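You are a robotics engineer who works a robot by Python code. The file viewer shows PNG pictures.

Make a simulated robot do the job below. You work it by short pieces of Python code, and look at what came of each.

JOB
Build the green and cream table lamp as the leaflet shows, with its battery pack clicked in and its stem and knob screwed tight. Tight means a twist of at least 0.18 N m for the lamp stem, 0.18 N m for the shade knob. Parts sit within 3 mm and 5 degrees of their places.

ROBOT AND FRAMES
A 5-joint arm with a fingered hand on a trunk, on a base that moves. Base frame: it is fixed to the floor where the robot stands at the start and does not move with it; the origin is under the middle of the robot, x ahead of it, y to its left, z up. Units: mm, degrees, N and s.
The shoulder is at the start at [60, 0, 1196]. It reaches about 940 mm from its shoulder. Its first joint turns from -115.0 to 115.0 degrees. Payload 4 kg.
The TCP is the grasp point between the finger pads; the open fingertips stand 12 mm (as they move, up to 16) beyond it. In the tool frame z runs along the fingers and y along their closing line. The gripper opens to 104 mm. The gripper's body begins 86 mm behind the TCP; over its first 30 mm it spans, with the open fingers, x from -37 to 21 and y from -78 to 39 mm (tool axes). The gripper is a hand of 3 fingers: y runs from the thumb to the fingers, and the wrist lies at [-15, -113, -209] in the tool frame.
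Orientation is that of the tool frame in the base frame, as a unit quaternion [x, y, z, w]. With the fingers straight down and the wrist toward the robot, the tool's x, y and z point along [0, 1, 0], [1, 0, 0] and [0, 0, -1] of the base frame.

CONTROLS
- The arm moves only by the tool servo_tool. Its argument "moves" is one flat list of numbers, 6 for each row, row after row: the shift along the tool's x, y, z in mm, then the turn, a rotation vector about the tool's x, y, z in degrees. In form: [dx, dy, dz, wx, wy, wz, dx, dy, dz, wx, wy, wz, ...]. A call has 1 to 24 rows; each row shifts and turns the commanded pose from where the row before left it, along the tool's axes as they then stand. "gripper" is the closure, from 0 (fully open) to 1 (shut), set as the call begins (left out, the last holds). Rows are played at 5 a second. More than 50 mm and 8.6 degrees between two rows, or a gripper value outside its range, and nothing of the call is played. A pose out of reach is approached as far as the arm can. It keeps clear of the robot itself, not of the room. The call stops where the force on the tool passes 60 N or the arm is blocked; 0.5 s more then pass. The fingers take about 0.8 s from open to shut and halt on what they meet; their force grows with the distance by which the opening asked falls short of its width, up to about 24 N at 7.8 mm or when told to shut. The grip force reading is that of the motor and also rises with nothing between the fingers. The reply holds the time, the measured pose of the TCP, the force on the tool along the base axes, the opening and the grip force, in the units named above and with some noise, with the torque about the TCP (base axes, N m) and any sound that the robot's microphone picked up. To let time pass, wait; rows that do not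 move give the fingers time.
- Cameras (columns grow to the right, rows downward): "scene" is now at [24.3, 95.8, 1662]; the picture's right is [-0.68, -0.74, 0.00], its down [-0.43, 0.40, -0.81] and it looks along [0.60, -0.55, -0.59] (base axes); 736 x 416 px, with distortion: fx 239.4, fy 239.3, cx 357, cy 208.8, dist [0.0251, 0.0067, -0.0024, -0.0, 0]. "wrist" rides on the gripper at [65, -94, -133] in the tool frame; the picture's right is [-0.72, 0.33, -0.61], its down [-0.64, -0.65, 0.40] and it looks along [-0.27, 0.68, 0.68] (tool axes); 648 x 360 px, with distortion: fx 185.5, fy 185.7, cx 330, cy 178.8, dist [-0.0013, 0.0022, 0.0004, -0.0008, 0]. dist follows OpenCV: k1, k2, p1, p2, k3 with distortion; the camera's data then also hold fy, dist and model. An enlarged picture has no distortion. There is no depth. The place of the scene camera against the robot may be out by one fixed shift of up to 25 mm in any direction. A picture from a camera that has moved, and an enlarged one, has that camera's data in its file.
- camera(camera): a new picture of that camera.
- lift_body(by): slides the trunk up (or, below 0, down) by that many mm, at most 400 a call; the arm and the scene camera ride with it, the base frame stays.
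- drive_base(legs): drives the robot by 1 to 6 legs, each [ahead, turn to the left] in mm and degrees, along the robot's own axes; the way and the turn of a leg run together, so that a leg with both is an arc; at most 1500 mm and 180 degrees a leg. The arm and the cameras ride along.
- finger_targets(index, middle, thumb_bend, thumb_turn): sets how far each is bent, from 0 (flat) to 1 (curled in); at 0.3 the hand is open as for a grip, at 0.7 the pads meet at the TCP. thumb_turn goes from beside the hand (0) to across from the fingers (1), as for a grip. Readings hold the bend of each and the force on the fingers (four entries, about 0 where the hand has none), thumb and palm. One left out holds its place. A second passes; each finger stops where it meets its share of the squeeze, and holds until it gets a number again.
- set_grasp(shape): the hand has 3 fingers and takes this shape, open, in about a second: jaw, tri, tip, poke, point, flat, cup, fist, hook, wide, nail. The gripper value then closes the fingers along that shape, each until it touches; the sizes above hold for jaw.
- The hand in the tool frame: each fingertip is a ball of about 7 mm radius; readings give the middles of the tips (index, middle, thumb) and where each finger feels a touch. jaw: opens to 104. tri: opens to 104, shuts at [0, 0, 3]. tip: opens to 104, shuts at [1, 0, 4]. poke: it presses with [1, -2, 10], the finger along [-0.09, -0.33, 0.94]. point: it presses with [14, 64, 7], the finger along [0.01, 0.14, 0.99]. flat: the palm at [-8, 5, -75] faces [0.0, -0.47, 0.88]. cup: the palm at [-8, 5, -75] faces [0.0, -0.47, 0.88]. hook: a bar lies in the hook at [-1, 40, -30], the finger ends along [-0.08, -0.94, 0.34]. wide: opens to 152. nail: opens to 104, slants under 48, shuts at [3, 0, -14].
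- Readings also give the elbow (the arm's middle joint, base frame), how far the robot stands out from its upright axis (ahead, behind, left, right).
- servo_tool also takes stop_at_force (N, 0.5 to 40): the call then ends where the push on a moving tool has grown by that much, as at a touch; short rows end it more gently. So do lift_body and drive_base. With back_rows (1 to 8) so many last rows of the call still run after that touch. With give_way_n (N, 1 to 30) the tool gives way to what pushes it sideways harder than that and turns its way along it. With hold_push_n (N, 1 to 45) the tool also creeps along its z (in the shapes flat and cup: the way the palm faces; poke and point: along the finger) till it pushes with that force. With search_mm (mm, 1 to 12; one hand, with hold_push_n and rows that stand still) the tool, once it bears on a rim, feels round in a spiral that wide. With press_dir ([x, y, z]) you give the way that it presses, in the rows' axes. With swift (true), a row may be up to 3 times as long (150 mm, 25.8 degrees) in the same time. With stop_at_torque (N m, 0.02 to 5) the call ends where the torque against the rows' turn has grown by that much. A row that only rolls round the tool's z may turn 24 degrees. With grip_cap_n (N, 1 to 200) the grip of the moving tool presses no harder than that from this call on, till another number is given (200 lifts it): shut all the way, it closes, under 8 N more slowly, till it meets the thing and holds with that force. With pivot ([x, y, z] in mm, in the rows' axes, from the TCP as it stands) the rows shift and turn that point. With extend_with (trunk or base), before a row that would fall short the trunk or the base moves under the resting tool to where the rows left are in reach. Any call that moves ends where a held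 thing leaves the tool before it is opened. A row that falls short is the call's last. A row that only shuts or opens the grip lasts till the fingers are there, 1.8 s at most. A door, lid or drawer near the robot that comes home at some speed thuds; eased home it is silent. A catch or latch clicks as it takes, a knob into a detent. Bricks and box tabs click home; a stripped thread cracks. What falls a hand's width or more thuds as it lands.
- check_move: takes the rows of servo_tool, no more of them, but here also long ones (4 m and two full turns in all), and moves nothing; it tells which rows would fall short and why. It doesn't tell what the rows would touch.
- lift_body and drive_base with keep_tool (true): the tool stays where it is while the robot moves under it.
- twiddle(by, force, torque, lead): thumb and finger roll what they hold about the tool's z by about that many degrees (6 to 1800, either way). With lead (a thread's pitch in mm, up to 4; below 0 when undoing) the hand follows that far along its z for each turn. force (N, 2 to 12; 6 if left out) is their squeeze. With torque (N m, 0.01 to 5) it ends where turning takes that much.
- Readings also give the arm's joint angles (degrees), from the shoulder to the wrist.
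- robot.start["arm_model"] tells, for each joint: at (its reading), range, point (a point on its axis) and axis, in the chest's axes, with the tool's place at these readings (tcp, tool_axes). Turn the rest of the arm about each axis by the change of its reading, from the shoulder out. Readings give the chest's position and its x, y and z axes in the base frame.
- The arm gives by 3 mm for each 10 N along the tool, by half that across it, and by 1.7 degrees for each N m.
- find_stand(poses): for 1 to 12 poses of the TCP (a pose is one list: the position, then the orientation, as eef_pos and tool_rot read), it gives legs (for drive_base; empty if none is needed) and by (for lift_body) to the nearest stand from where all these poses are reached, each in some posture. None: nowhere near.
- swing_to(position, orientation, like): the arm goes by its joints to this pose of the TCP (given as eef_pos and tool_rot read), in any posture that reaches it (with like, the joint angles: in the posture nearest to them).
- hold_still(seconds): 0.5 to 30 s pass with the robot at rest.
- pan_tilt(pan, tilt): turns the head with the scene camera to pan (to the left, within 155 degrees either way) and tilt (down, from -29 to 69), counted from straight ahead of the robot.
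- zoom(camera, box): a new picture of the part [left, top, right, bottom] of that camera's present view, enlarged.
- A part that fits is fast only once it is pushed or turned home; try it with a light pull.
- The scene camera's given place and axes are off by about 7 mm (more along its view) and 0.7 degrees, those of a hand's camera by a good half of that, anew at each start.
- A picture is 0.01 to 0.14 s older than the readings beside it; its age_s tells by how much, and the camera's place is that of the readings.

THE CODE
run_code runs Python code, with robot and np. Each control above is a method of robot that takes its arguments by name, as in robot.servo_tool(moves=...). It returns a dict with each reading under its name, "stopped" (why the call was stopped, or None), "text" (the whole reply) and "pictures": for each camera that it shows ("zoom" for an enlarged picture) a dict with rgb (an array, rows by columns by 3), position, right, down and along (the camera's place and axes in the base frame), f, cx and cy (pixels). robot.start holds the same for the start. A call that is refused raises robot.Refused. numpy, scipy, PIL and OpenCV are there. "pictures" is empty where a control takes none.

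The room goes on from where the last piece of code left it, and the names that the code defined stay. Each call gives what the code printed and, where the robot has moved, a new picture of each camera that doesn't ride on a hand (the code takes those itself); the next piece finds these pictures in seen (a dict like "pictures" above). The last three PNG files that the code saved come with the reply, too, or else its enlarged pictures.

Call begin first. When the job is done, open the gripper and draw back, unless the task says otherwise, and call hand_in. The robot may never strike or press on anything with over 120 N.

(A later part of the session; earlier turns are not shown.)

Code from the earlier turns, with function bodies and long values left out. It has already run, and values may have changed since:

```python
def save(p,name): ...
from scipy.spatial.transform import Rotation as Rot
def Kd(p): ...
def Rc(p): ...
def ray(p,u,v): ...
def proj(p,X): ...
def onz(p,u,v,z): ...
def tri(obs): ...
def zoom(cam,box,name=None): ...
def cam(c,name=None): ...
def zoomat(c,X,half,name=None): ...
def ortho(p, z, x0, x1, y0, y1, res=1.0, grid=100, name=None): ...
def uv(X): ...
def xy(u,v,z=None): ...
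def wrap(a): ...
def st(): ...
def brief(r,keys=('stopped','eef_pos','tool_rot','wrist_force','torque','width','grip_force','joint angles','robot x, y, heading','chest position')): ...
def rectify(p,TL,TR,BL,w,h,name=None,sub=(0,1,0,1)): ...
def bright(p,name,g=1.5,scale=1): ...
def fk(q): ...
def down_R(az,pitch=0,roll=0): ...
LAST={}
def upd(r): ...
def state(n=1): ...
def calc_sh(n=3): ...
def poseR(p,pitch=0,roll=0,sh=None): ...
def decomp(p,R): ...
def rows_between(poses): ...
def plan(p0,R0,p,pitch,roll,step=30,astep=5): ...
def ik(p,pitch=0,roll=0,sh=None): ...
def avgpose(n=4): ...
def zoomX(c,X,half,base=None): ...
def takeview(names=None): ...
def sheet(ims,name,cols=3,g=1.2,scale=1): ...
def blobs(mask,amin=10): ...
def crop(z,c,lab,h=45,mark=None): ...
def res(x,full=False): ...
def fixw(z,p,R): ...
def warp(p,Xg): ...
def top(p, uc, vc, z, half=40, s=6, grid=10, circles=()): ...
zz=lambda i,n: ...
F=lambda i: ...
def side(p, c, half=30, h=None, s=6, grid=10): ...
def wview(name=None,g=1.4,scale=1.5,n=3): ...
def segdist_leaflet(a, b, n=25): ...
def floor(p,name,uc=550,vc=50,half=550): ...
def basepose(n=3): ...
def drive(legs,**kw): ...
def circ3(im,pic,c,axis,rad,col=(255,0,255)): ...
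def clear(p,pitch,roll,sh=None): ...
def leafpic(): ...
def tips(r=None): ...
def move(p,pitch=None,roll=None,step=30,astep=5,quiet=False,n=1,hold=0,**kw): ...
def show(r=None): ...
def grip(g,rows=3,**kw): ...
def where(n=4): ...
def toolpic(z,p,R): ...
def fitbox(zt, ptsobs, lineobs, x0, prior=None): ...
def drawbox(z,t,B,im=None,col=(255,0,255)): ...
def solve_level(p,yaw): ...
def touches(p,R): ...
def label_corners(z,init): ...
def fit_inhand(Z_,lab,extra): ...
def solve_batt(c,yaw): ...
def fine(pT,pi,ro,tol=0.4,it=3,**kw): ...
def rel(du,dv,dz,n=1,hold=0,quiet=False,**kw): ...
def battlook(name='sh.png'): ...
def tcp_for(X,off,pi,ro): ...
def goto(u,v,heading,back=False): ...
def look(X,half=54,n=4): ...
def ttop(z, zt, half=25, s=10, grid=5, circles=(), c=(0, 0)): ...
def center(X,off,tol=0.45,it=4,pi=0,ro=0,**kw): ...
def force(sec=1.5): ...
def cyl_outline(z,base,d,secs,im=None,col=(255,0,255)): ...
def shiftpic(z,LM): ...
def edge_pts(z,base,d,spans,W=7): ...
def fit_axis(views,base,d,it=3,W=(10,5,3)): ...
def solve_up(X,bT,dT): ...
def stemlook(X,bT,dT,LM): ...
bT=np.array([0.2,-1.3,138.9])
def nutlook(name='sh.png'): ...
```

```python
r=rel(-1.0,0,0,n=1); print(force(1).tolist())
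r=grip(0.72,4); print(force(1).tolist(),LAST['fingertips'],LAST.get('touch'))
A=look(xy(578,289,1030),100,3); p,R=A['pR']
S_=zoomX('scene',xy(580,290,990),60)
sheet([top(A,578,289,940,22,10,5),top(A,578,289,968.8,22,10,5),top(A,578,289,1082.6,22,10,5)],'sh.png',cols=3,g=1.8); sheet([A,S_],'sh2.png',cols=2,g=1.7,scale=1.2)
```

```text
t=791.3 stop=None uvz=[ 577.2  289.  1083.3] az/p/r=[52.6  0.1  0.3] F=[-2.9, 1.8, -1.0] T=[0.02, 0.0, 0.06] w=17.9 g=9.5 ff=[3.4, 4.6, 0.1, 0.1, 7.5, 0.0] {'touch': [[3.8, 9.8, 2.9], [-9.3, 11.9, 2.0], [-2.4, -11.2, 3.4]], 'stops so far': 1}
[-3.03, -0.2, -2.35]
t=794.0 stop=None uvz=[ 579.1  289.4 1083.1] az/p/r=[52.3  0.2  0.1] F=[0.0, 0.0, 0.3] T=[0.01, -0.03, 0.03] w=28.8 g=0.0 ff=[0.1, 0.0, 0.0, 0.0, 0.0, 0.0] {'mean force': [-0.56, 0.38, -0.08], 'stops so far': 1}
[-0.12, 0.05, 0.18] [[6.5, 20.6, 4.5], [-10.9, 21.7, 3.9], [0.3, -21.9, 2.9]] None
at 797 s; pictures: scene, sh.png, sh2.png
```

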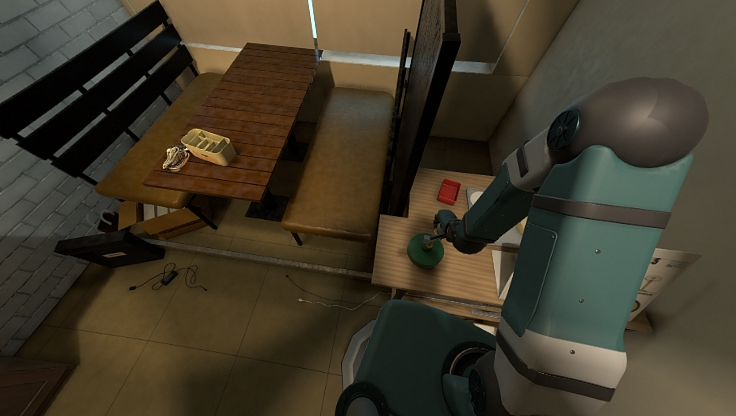

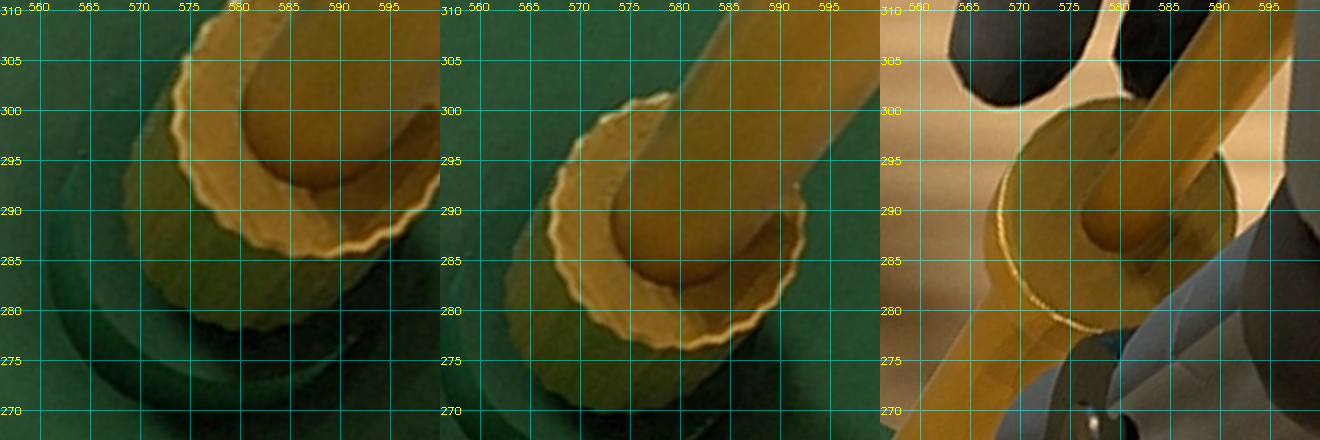

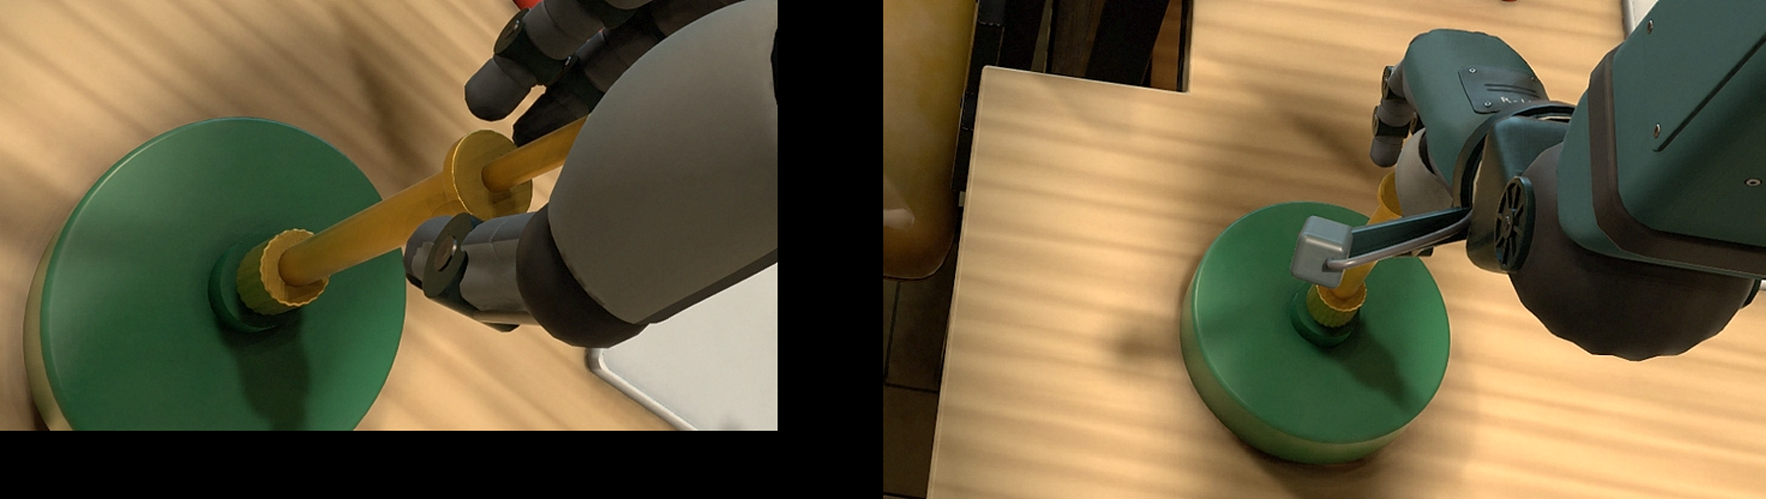

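```python
A0=A
r=grip(0.55,3)
r=rel(0,0,75,n=8)
r=upd(robot.set_grasp(shape='tip'))
r=grip(0.58,4,grip_cap_n=200); print(r['fingertips'])
ro=7; offc=np.array([0.3,-0.5,3.5])
r=move(tcp_for(xy(579.8,289.3,1125),offc,0.3,ro),0.3,ro,step=8,n=3)
r=move(tcp_for(xy(579.8,289.3,1100),offc,0.3,ro),0.3,ro,step=5,n=3,stop_at_force=1.5)
r=move(tcp_for(xy(579.8,289.3,1080.3),offc,0.3,ro),0.3,ro,step=2,n=3,stop_at_force=1.5)
def stemview(zc):
    A=look(xy(578,289,1030),100,3); p,R=A['pR']; B=look(xy(579,289,960),54,1); B=fixw(B,p,R)
    print('tcp',uv(p),force(1).tolist(),LAST['fingertips'],LAST.get('touch'))
    sheet([top(B,578,289,940,22,9,5),top(B,578,289,zc-113.8,22,9,5),top(A,578,289,zc,22,9,5),ttop(A,p[2]-zc,22,9)],'sh.png',cols=4,g=1.8); sheet([A,B],'sh2.png',cols=2,g=1.7,scale=1.2); return A,B
A,B=stemview(1082.6)
```

```text
t=797.7 stop=None uvz=[ 579.1  289.4 1083.1] az/p/r=[52.3  0.2  0.1] F=[-0.4, 0.1, -0.5] T=[0.01, 0.01, 0.0] w=45.6 g=0.1 ff=[0.0, 0.1, 0.0, 0.1, 0.0, 0.0] {'mean force': [0.05, -0.23, -0.11], 'stops so far': 1}
t=800.2 stop=None uvz=[ 578.9  287.2 1158.9] az/p/r=[52.3  0.2  0.1] F=[-0.7, 0.9, -1.1] T=[-0.02, 0.01, -0.04] w=45.6 g=0.2 ff=[0.0, 0.0, 0.0, 0.1, 0.0, 0.0] {'stops so far': 1}
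t=803.1 stop=None uvz=[ 578.9  287.5 1158.7] az/p/r=[52.3  0.2  0.1] F=[-0.2, 0.2, 0.8] T=[0.0, 0.01, 0.0] w=43.1 g=0.1 ff=[0.0, 0.0, 0.0, 0.1, 0.0, 0.0] {'mean force': [0.03, 0.27, -0.02], 'stops so far': 1}
[[-0.3, 28.4, 4.5], [-9.1, -3.8, -46.1], [-0.5, -29.5, 2.9]]
t=805.9 stop=None uvz=[ 579.8  290.3 1129.1] az/p/r=[51.7  0.4  6.8] F=[-0.5, 0.5, -0.3] T=[-0.01, -0.02, -0.02] w=43.5 g=0.0 ff=[0.0, 0.1, 0.0, 0.1, 0.1, 0.0] {'stops so far': 1}
t=809.1 stop=None uvz=[ 578.6  289.  1102.1] az/p/r=[51.8  0.4  7.6] F=[0.3, 0.9, 1.1] T=[0.01, 0.05, -0.02] w=43.5 g=0.1 ff=[0.0, 0.0, 0.0, 0.1, 0.0, 0.1] {'stops so far': 1}
t=813.6 stop=None uvz=[ 582.8  288.5 1084.7] az/p/r=[51.2  0.1  6.6] F=[-0.1, 0.1, 0.5] T=[-0.01, 0.03, -0.03] w=43.5 g=0.0 ff=[0.0, 0.1, 0.0, 0.0, 0.1, 0.1] {'stops so far': 1}
tcp [ 582.9  288.6 1084.7] [-0.2, 0.27, -0.26] [[-0.3, 28.4, 4.5], [-9.1, -3.8, -46.1], [-0.5, -29.5, 2.9]] None
at 817 s; pictures: scene, sh.png, sh2.png
```

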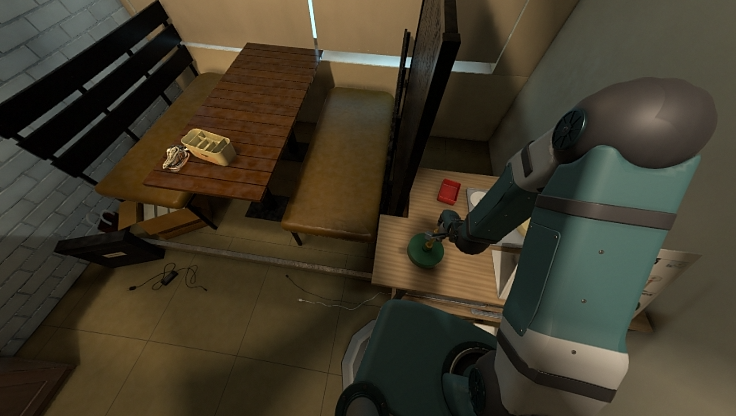

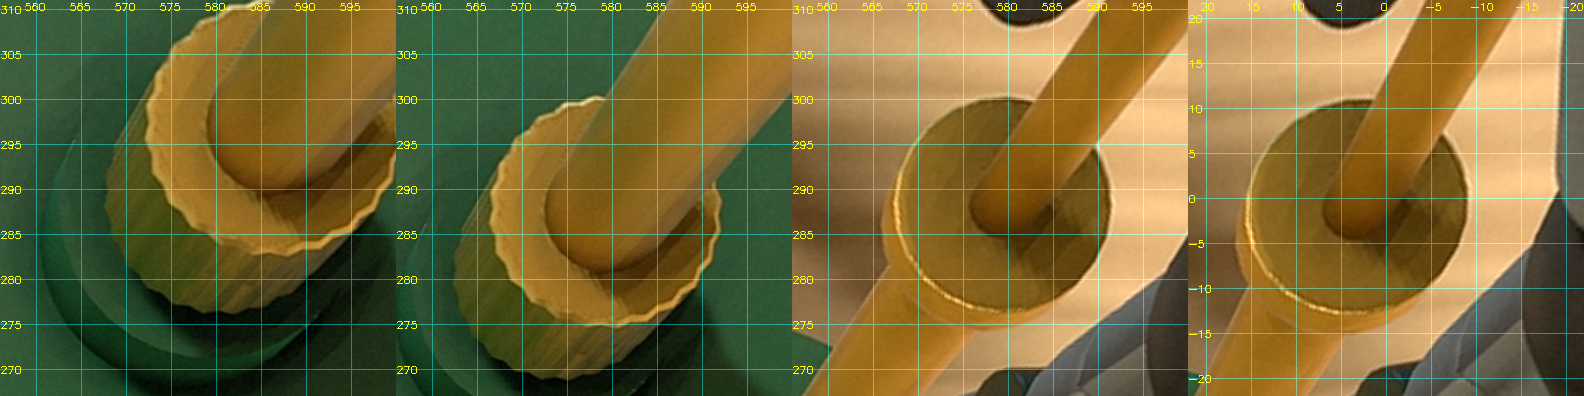

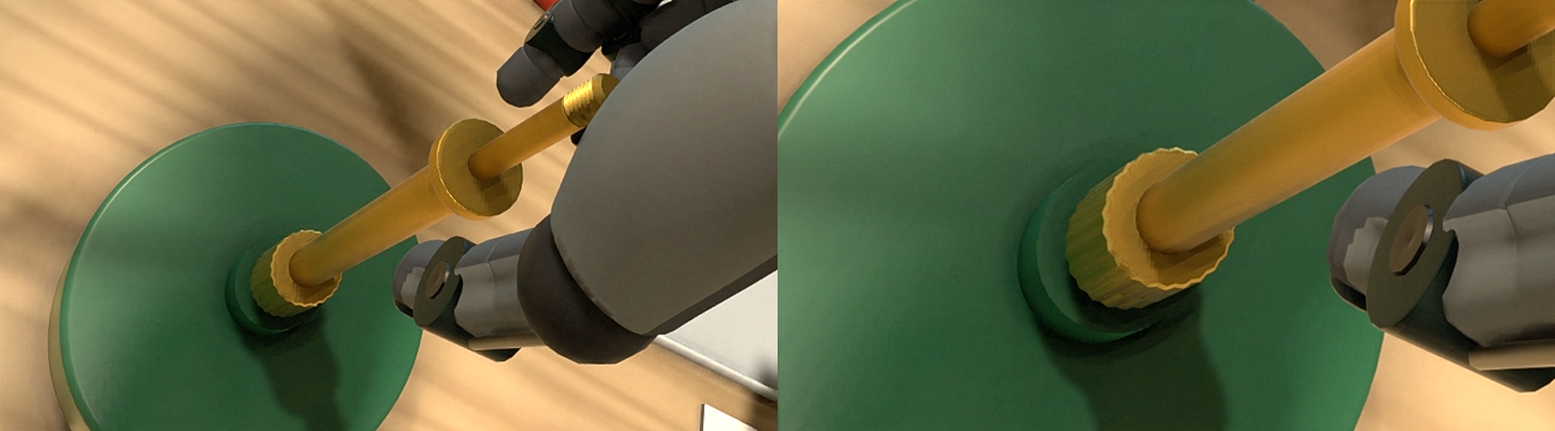

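```python
r=upd(robot.servo_tool(moves=[2.7,-0.3,0.8,0,0,0],stop_at_force=2))
A=look(xy(578,289,1030),100,3); p,R=A['pR']; im0=ttop(A,p[2]-1082.6,22,9); print(uv(p))
t0=LAST['time']
r=upd(robot.twiddle(by=180,force=6,torque=0.1,lead=1.25)); show(r)
A,B=stemview(1082.0)
bright(im0,'z.png',1.8)
```

```text
[ 580.2  288.8 1084.8]
t=834.1 stop=None uvz=[ 580.   289.2 1084.7] az/p/r=[51.6  0.1  6.8] F=[0.3, 0.6, -0.1] T=[-0.01, 0.03, 0.02] w=22.3 g=0.1 ff=[0.0, 0.0, 0.0, 0.0, 0.0, 0.0] {'mean force': [-0.5, -0.04, 0.15], 'stops so far': 1, 'fingers rolled': 180.0, 'strokes': 6}
tcp [ 580.   289.2 1084.6] [-0.05, -0.17, 0.07] [[-0.2, 21.8, 3.4], [-9.0, -3.4, -47.4], [-0.4, -23.2, 3.2]] None
at 837 s; pictures: scene, sh.png, sh2.png, z.png
```

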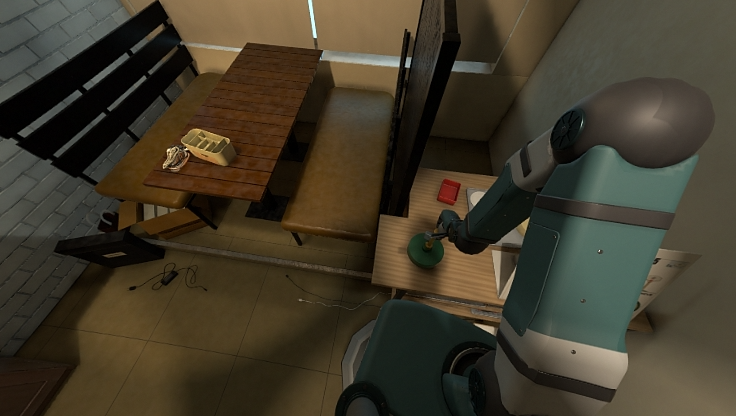

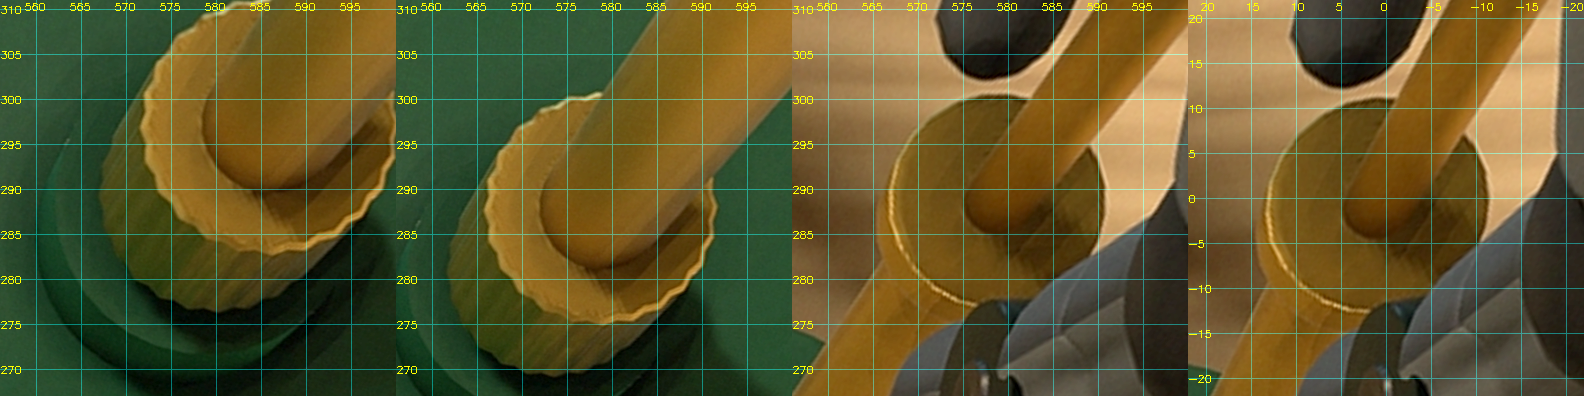

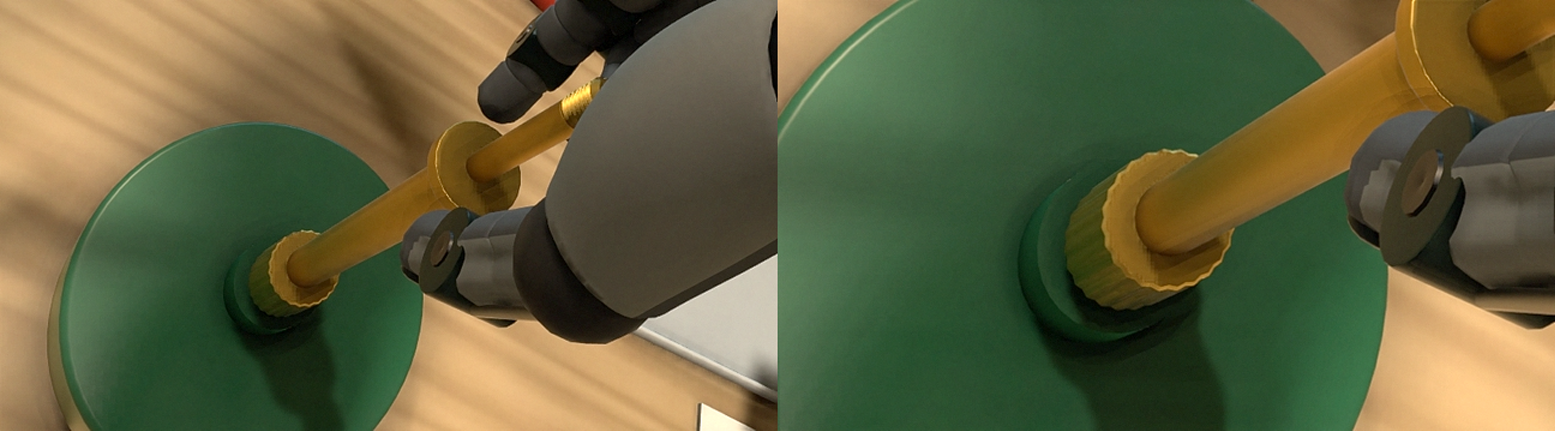

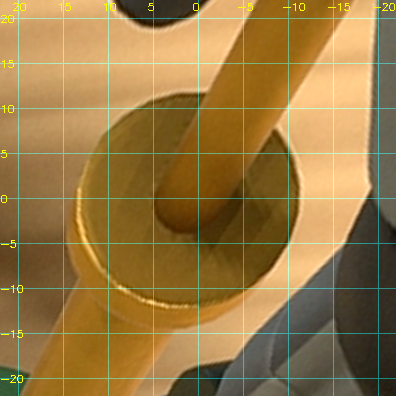

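```python
r=upd(robot.twiddle(by=540,force=6,torque=0.1,lead=1.5)); show(r)
A,B=stemview(1080.0)
```

```text
t=867.6 stop=None uvz=[ 580.4  290.3 1082. ] az/p/r=[51.5  0.1  6.7] F=[0.0, -0.3, 0.0] T=[0.0, 0.0, -0.04] w=24.4 g=0.1 ff=[0.0, 0.6, 0.0, 0.0, 0.1, 0.0] {'mean force': [0.43, 0.26, 0.23], 'touch': [None, [-2.2, -0.3, -34.3], None], 'stops so far': 1, 'fingers rolled': 540.0, 'strokes': 14}
tcp [ 580.4  290.3 1082. ] [0.18, -0.08, 0.07] [[-0.3, 20.7, 4.3], [-8.6, -3.8, -46.9], [0.0, -21.7, 3.1]] None
at 871 s; pictures: scene, sh.png, sh2.png
```

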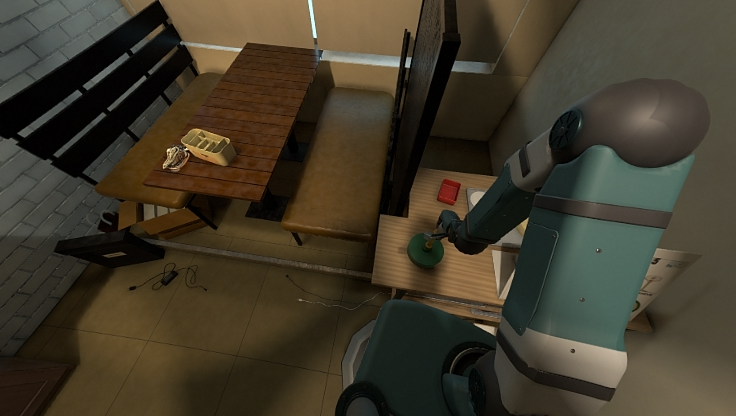

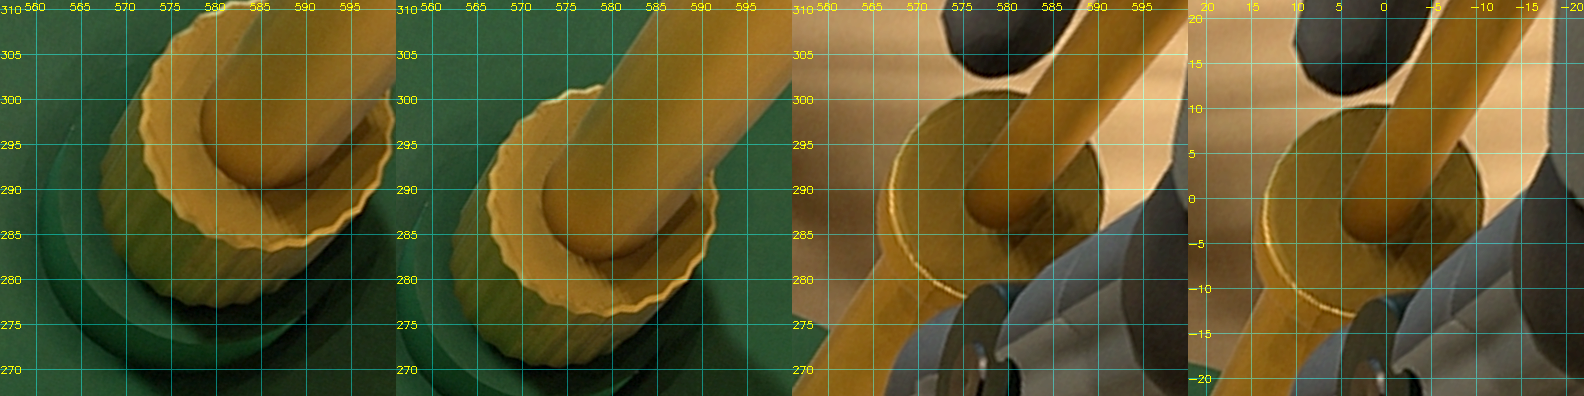

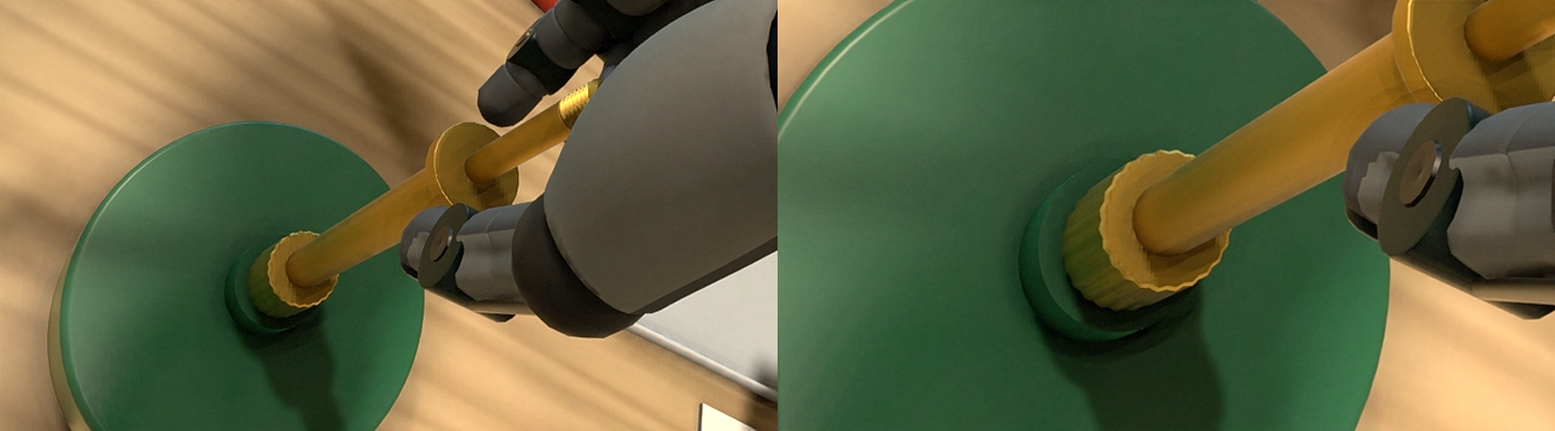

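```python
r=upd(robot.servo_tool(moves=[0.3,-0.8,0,0,0,0]))
r=upd(robot.twiddle(by=720,force=8,torque=0.12,lead=1.25)); show(r); print(r['text'].split('head pan')[1])
A,B=stemview(1078.6)
```

```text
t=947.1 stop=it turns too hard, or the strokes slip, at about 0.06 N m uvz=[ 581.5  290.9 1086.4] az/p/r=[51.3  1.5  7. ] F=[4.8, -3.0, 0.2] T=[0.04, 0.08, -0.03] w=41.2 g=0.1 ff=[0.0, 4.7, 0.1, 0.1, 0.0, 0.0] {'touch': [None, [-4.2, 9.0, -26.6], None], 'stops so far': 1, 'fingers rolled': 709.0, 'strokes': 22}
, tilt: [24.9, 60.1]
stops so far: 1
fingers rolled: 709.0
strokes: 22
stopped: it turns too hard, or the strokes slip, at about 0.06 N m
tcp [ 580.3  291.1 1086.2] [5.22, -0.24, 1.23] [[0.4, 26.3, 4.2], [-8.6, -3.8, -46.9], [0.3, -28.2, 2.7]] [None, [-4.6, 8.3, -27.5], None]
at 950 s; pictures: scene, sh.png, sh2.png
```

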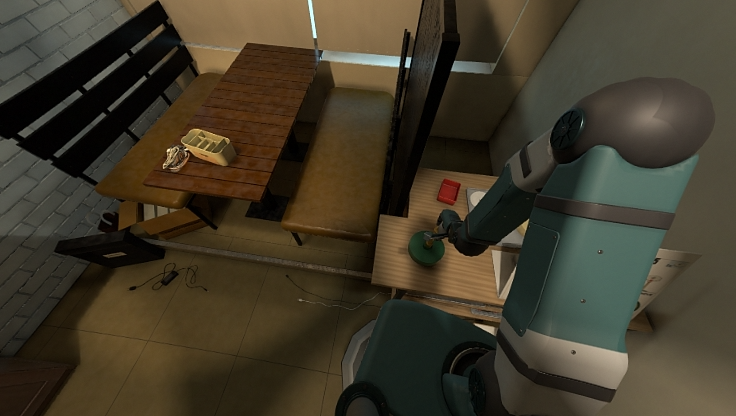

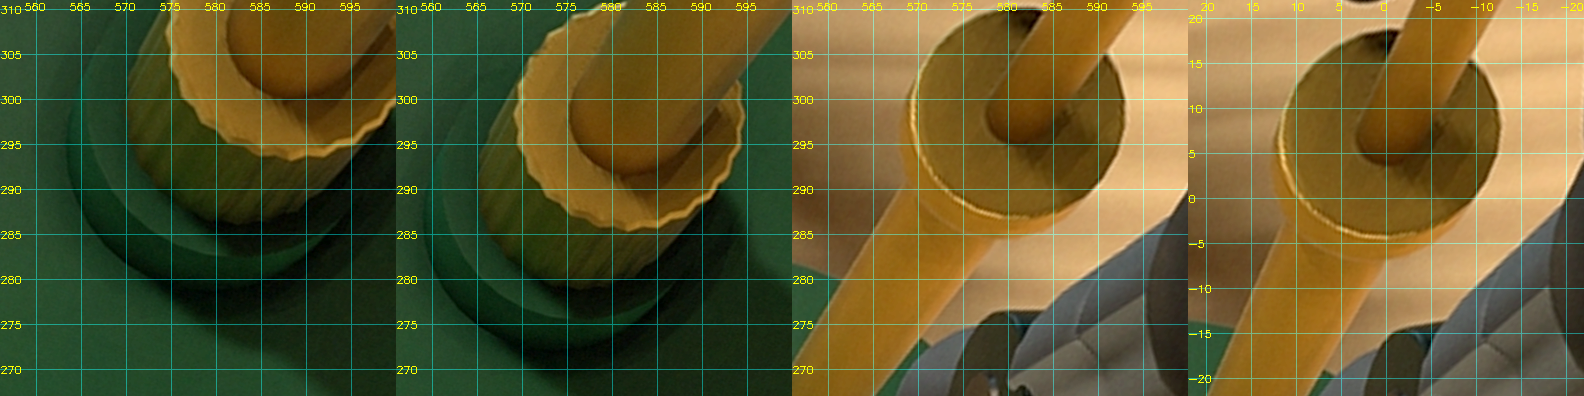

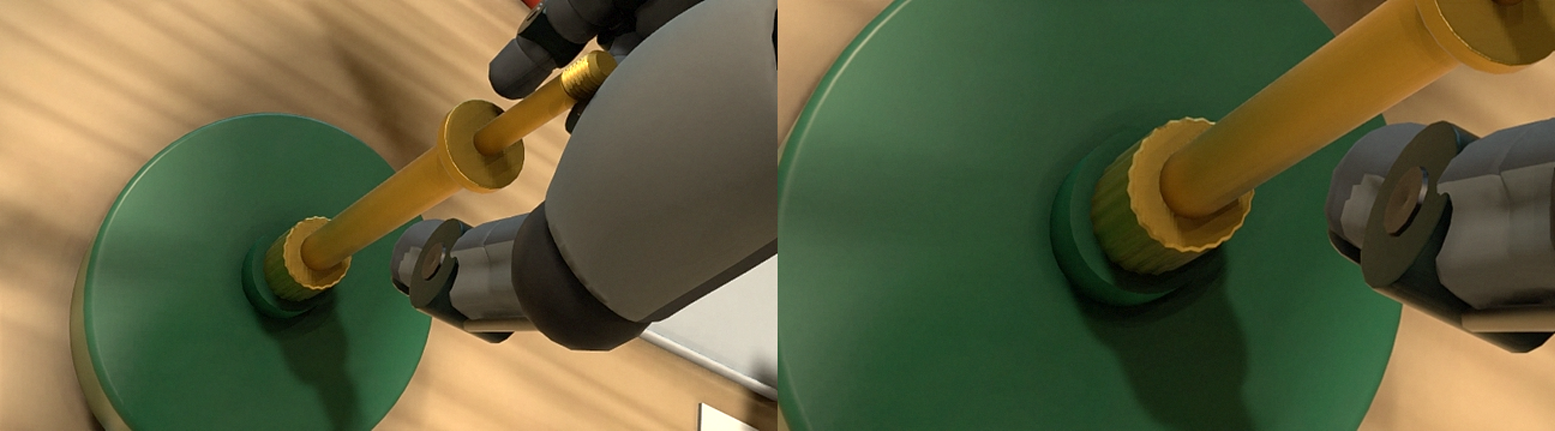

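```python
r=rel(3.5,2,0,n=2); print(force(1).tolist(),LAST.get('touch'))
C=xy(582.3,299,1076.2)
pi,ro=solve_level(C,80); print(pi,ro)
r=move(tcp_for(C,offc,0.3,10),0.3,10,step=3,astep=2,n=3,stop_at_force=3)
def stemview(zc,c=(582,299)):
    A=look(xy(*c,1030),100,3); p,R=A['pR']; B=look(xy(*c,960),54,1); B=fixw(B,p,R)
    print('tcp',uv(p),force(1).tolist(),LAST['fingertips'],LAST.get('touch'))
    sheet([top(B,*c,940,22,9,5),top(B,*c,zc-113.8,22,9,5),top(A,*c,zc,22,9,5),ttop(A,(R.T@(xy(*c,zc)-p))[2],22,9)],'sh.png',cols=4,g=1.8); sheet([A,B],'sh2.png',cols=2,g=1.7,scale=1.2); return A,B
A,B=stemview(1078.3)
```

```text
t=951.5 stop=None uvz=[ 583.8  293.4 1085.7] az/p/r=[51.   1.6  6.8] F=[-0.7, 0.0, -0.1] T=[0.0, 0.01, -0.04] w=41.2 g=0.0 ff=[0.1, 0.1, 0.1, 0.0, 0.0, 0.1] {'stops so far': 1}
[0.15, -0.17, -0.05] None
0.38191375907518305 9.51109373103918
t=955.0 stop=None uvz=[ 581.9  299.  1081.1] az/p/r=[51.1 -0.1 10.3] F=[0.9, -1.2, 0.1] T=[0.01, -0.01, 0.0] w=41.2 g=0.1 ff=[0.0, 1.0, 0.0, 0.0, 0.1, 0.1] {'touch': [None, [-3.2, 1.4, -29.9], None], 'stops so far': 1}
tcp [ 582.4  299.1 1081.1] [0.22, -0.11, -0.11] [[0.4, 26.3, 4.2], [-9.7, -4.1, -46.1], [0.3, -28.2, 2.7]] None
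at 958 s; pictures: scene, sh.png, sh2.png
```

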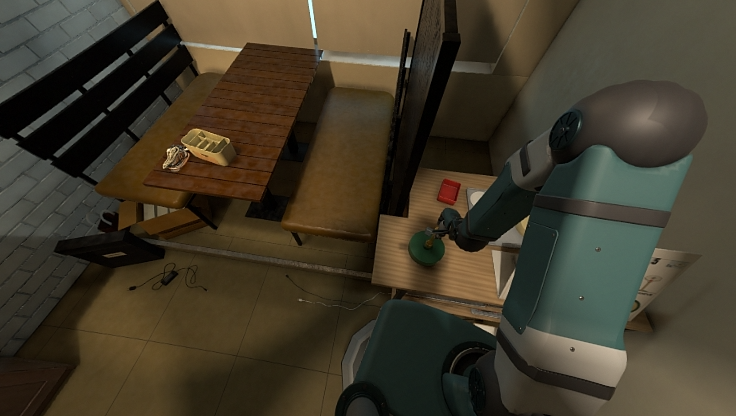

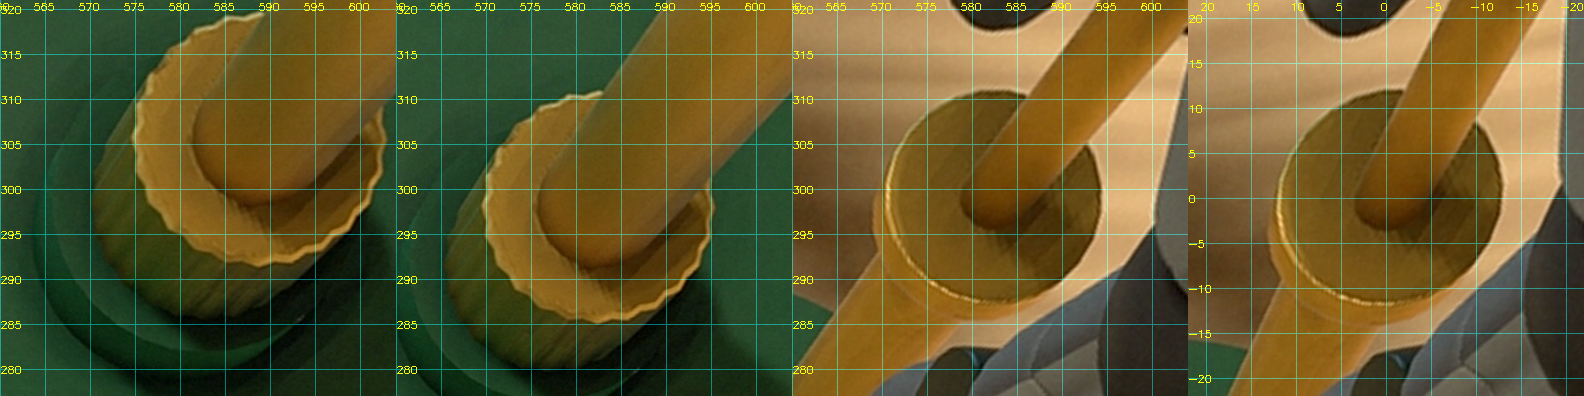

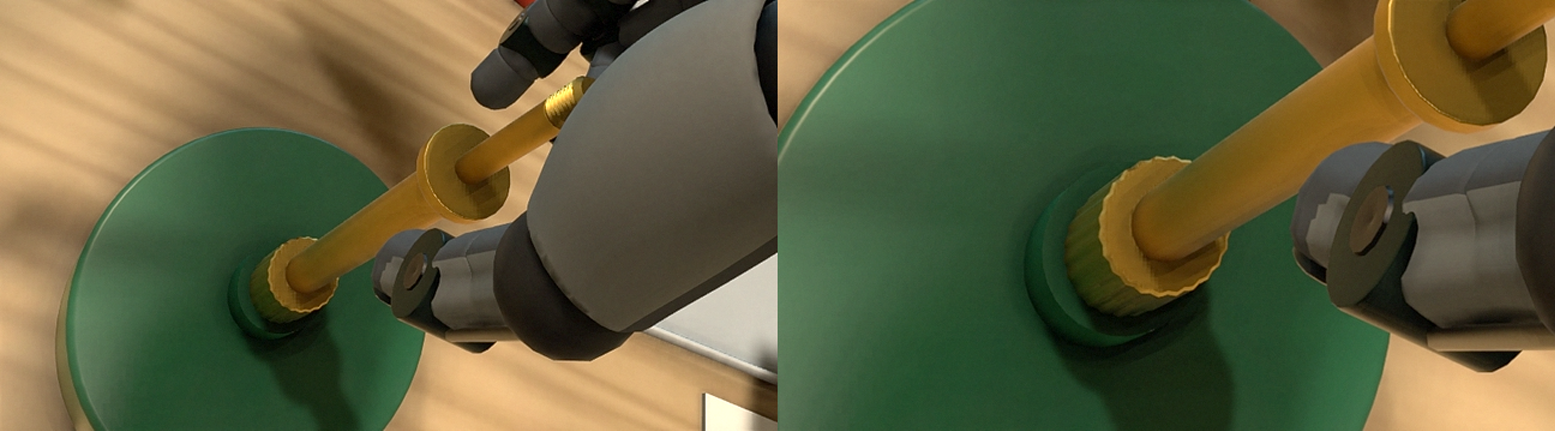

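```python
def wrench(n=5,C=None):
    rs=[upd(robot.hold_still(seconds=0.5)) for _ in range(n)]
    F=np.mean([r['mean force'] for r in rs],0); T=np.mean([r['torque'] for r in rs],0); p=np.mean([r['eef_pos'] for r in rs],0); R=Rot.from_quat([r['tool_rot'] for r in rs]).mean().as_matrix()
    if C is not None: T=T+np.cross((p-C)/1000,F)
    return uv(F),uv(T),p,R
def yaw_of(R): y=uv(R[:,1]); return np.degrees(np.arctan2(y[1],y[0]))
def level_pose(C,yaw,off):
    p=np.array(C,float)
    for _ in range(3):
        pi,ro=solve_level(p,yaw); p=tcp_for(C,off,pi,ro)
    return p,poseR(p,pi,ro)
def turn(C,y0,y1,off,extra=np.zeros(3),step=1.5,**kw):
    n=int(np.ceil(abs(y1-y0)/step)); ps=[level_pose(C+extra*i/n,y0+(y1-y0)*i/n,off) for i in range(n+1)]
    return upd(robot.servo_tool(moves=[float(x) for row in rows_between(ps) for x in row],**kw))
C=xy(582.4,299.2,1076.2); y0=76.5
pT,RT=level_pose(C,y0,offc); _,pi,ro=decomp(pT,RT); print(pi,ro)
r=move(pT,pi,ro,step=3,astep=2,n=3,stop_at_force=3)
A=look(C,60,3); p,R=A['pR']; im0=ttop(A,(R.T@(C+[0,0,2.1]-p))[2],22,9)
F0,T0,p,R=wrench(6,C); print('base',F0.round(2).tolist(),T0.round(3).tolist(),uv(p+R@offc),yaw_of(R))
r=grip(1.0,10,grip_cap_n=20); print(r['fingertips'])
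F,T,p,R=wrench(4,C); print('grip',F.round(2).tolist(),T.round(3).tolist(),uv(p+R@offc),LAST['finger forces'],LAST['touch'])
A=look(C,60,1); sheet([im0,A],'sh.png',cols=2,g=1.7)
```

```text
0.7612033198286667 13.38599886848252
t=960.5 stop=None uvz=[ 583.8  300.8 1081. ] az/p/r=[50.6  1.1 13.3] F=[0.3, -0.2, -0.2] T=[0.02, -0.01, -0.01] w=41.2 g=0.1 ff=[0.0, 0.0, 0.1, 0.1, 0.0, 0.0] {'stops so far': 1}
base [-0.01, 0.25, -0.09] [-0.013, -0.001, 0.005] [ 582.7  300.8 1077.7] 76.42136015541995
t=968.0 stop=None uvz=[ 581.2  301.2 1084.1] az/p/r=[51.   1.4 13.7] F=[-0.2, 2.2, 9.4] T=[0.03, 0.09, -0.02] w=13.5 g=20.0 ff=[22.9, 0.3, 0.0, 0.1, 27.0, 0.0] {'mean force': [0.0, 1.08, 4.64], 'touch': [[-2.3, 10.4, 9.0], None, [-3.7, -11.4, 8.0]], 'stops so far': 1}
[[2.1, 10.0, 2.8], [-8.6, -2.1, -58.1], [-0.6, -11.3, 0.8]]
grip [-1.91, 1.83, 8.96] [-0.007, 0.09, 0.024] [ 580.3  301.  1080.7] [22.3, 0.4, 0.1, 0.1, 25.6, 0.1] [[-1.9, 10.6, 9.1], None, [-3.8, -12.1, 8.0]]
at 971 s; pictures: scene, sh.png
```

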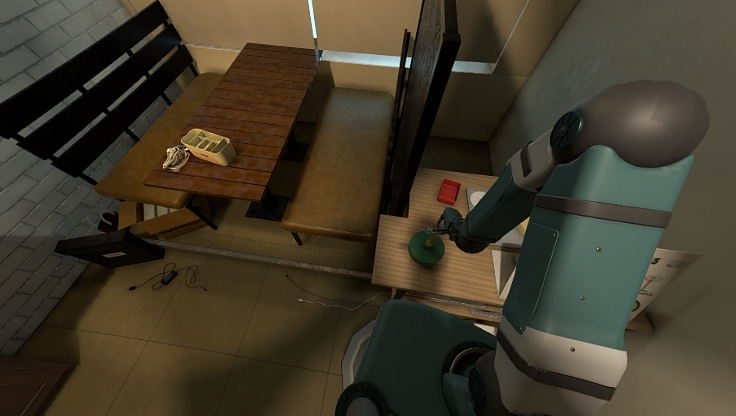

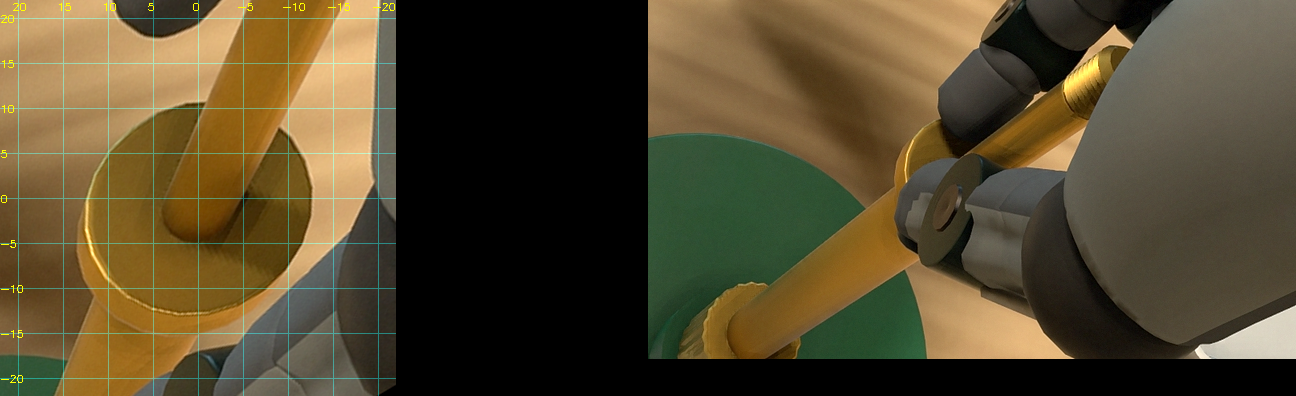

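```python
def knurl(c,zt,n=1):
    B=look(xy(*c,960),54,n); return top(B,*c,zt,16,10,0)
ims=[knurl((582.4,299.2),964.5)]
y=y0
for k in range(4):
    r=turn(C,y,y-3,offc); y-=3
    F,T,p,R=wrench(4,C); print(r['stopped'],round(yaw_of(R),1),'F',F.round(1).tolist(),'T',T.round(3).tolist(),uv(p+R@offc),LAST['finger forces'],LAST['fingertips'],LAST.get('touch'))
    ims.append(knurl((582.4,299.2),964.5))
    if abs(T[2])>0.25 or np.linalg.norm(F[:2])>7: break
sheet(ims,'sh.png',cols=5,g=1.7)
```

```text
None 73.4 F [-2.8, 2.9, 8.0] T [-0.006, 0.057, 0.014] [ 580.6  300.4 1079.5] [21.1, 0.1, 0.0, 0.1, 20.2, 0.0] [[2.1, 10.0, 2.8], [-8.6, -2.1, -58.1], [0.2, -12.3, 1.0]] [[-1.7, 9.4, 9.4], None, [-3.8, -11.6, 8.7]]
None 70.7 F [-1.4, 2.2, 10.3] T [-0.043, 0.004, 0.039] [ 580.8  300.4 1079.6] [19.3, 0.0, 0.0, 0.0, 20.3, 0.0] [[2.1, 10.0, 2.8], [-8.6, -2.1, -58.1], [0.2, -12.3, 1.0]] [[-2.9, 10.4, 9.4], None, [-4.0, -12.8, 9.1]]
None 67.5 F [-1.9, 0.7, 10.9] T [-0.084, 0.008, 0.036] [ 581.2  301.1 1080.6] [16.7, 0.1, 0.0, 0.0, 19.3, 0.1] [[2.1, 10.0, 2.8], [-8.6, -2.1, -58.1], [0.2, -12.3, 1.0]] [[-2.4, 9.2, 9.5], None, [-4.6, -12.0, 8.7]]
None 64.4 F [0.1, 2.8, 10.6] T [-0.038, -0.005, 0.038] [ 581.3  300.9 1080.6] [17.5, 0.0, 0.1, 0.0, 17.3, 0.1] [[2.1, 10.0, 2.8], [-8.6, -2.1, -58.1], [-0.4, -10.8, 1.2]] [[-3.0, 11.5, 9.7], None, [-4.4, -12.4, 8.3]]
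at 984 s; pictures: scene, sh.png
```

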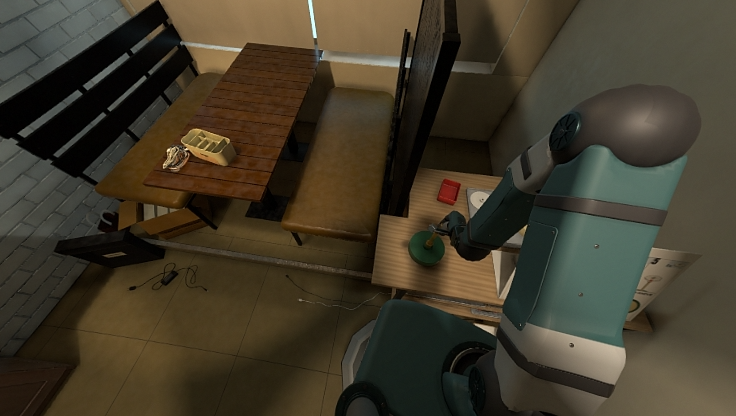

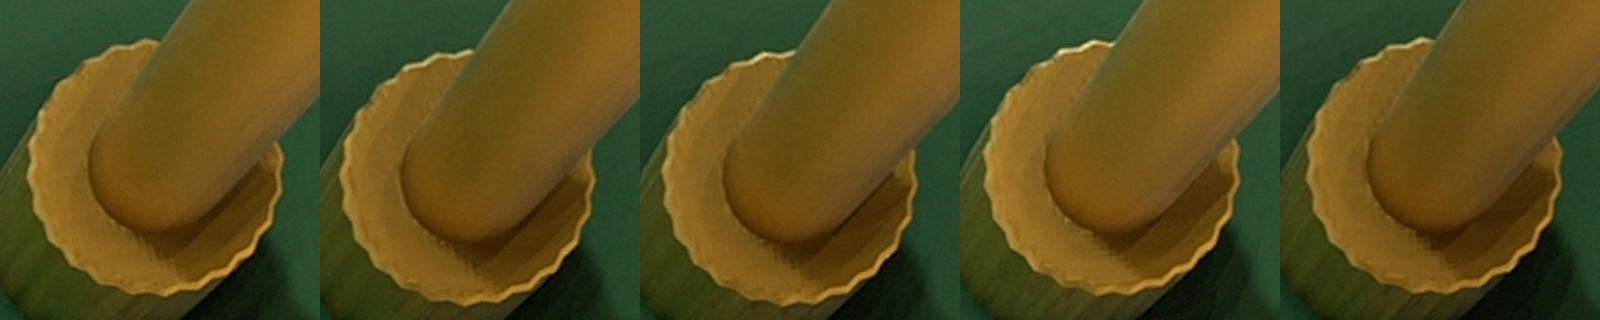

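```python
r=grip(0.6,5)
C=xy(582.4,299.4,1074.5); y0=78
pT,RT=level_pose(C,y0,offc); _,pi,ro=decomp(pT,RT); print(pi,ro)
r=move(pT,pi,ro,step=3,astep=3,n=3,stop_at_force=3)
def collar_tool(C,name=None):
    A=look(C,60,3); p,R=A['pR']; Ct=R.T@(C+[0,0,2.0]-p); im=ttop(A,Ct[2],22,9); print('collar top in tool (model)',Ct,'pinch at',uv(p+R@offc),LAST.get('touch'))
    return im
im0=collar_tool(C)
r=grip(1.0,8,grip_cap_n=8); print(r['fingertips'])
F,T,p,R=wrench(2,C); print('grip',F.round(2).tolist(),LAST['touch'],[None if t is None else uv(p+R@np.array(t)) for t in LAST['touch']])
sheet([im0,look(C,60,1)],'sh.png',cols=2,g=1.7)
```

```text
t=986.5 stop=None uvz=[ 582.7  300.8 1083.9] az/p/r=[50.   4.  27.8] F=[-0.6, -0.6, -0.5] T=[-0.02, 0.0, -0.01] w=42.9 g=0.0 ff=[0.0, 0.0, 0.1, 0.0, 0.0, 0.0] {'mean force': [0.15, 0.01, 0.22], 'stops so far': 1}
0.5766193421261931 11.66854351913246
t=989.8 stop=None uvz=[ 583.7  298.6 1074.3] az/p/r=[50.9  0.3 11.9] F=[0.2, 0.1, -0.3] T=[-0.03, 0.01, -0.02] w=42.9 g=0.0 ff=[0.1, 0.1, 0.0, 0.0, 0.1, 0.1] {'stops so far': 1}
collar top in tool (model) [ 1.7  0.7 -2. ] pinch at [ 582.9  298.1 1070.9] None
t=994.6 stop=None uvz=[ 584.2  299.3 1072.8] az/p/r=[50.7  0.3 11.9] F=[-0.2, 1.9, 0.1] T=[0.0, 0.06, -0.02] w=18.7 g=8.6 ff=[7.1, 0.0, 0.0, 0.1, 6.4, 0.1] {'mean force': [0.15, 0.65, 0.07], 'touch': [[-0.6, 11.9, 2.5], None, [0.3, -12.2, 2.5]], 'stops so far': 1}
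[[1.3, 15.9, 3.4], [-7.7, -2.8, -58.6], [1.0, -17.6, 2.5]]
grip [-0.51, 1.1, 0.04] [[-0.8, 11.9, 2.7], None, [0.4, -13.0, 2.3]] [array([ 587.2,  310.8, 1070. ]), None, array([ 580.7,  286.7, 1070.6])]
at 996 s; pictures: scene, sh.png
```

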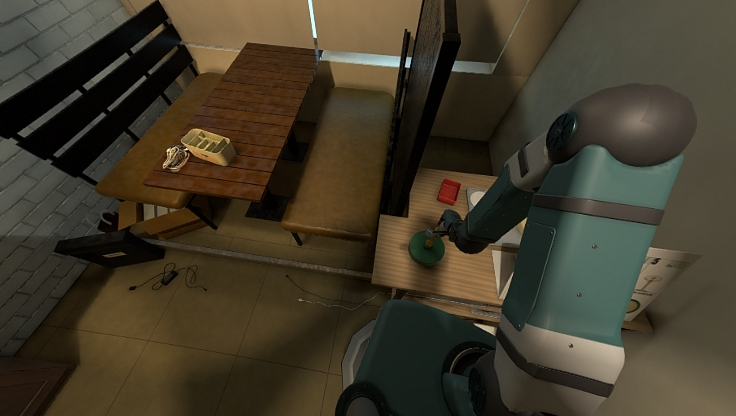

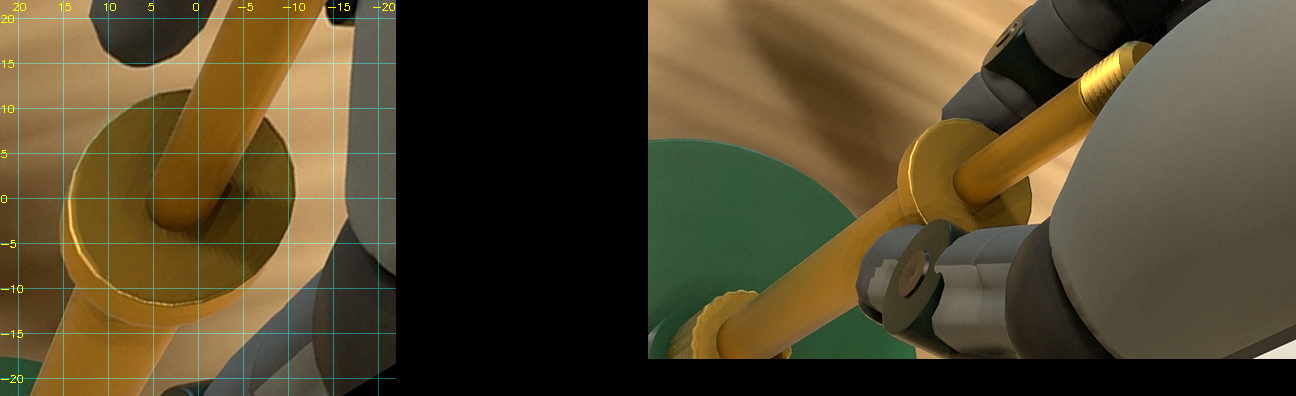

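```python
r=rel(-0.5,-0.5,1.0,n=1)
r=upd(robot.twiddle(by=120,force=8,lead=1.0)); show(r)
A,B=stemview(1075.5)
```

```text
t=997.0 stop=None uvz=[ 584.8  299.8 1074.9] az/p/r=[50.6  0.4 11.8] F=[1.6, 1.3, -1.2] T=[-0.03, 0.04, 0.01] w=16.6 g=8.1 ff=[8.4, 0.1, 0.1, 0.0, 6.5, 0.1] {'touch': [[-0.1, 12.0, 2.8], None, [-0.6, -12.0, 3.5]], 'stops so far': 1}
t=1005.9 stop=None uvz=[ 584.6  297.9 1076.5] az/p/r=[50.7  0.2 11.4] F=[0.1, -0.5, 0.1] T=[0.0, 0.02, -0.02] w=23.9 g=0.0 ff=[0.1, 0.1, 0.1, 0.0, 0.0, 0.0] {'stops so far': 1, 'fingers rolled': 119.0, 'strokes': 4}
tcp [ 584.5  297.8 1076.5] [0.04, -0.14, 0.16] [[-0.7, 20.9, 4.2], [-9.4, -4.3, -47.2], [-0.1, -21.9, 3.0]] None
at 1009 s; pictures: scene, sh.png, sh2.png
```

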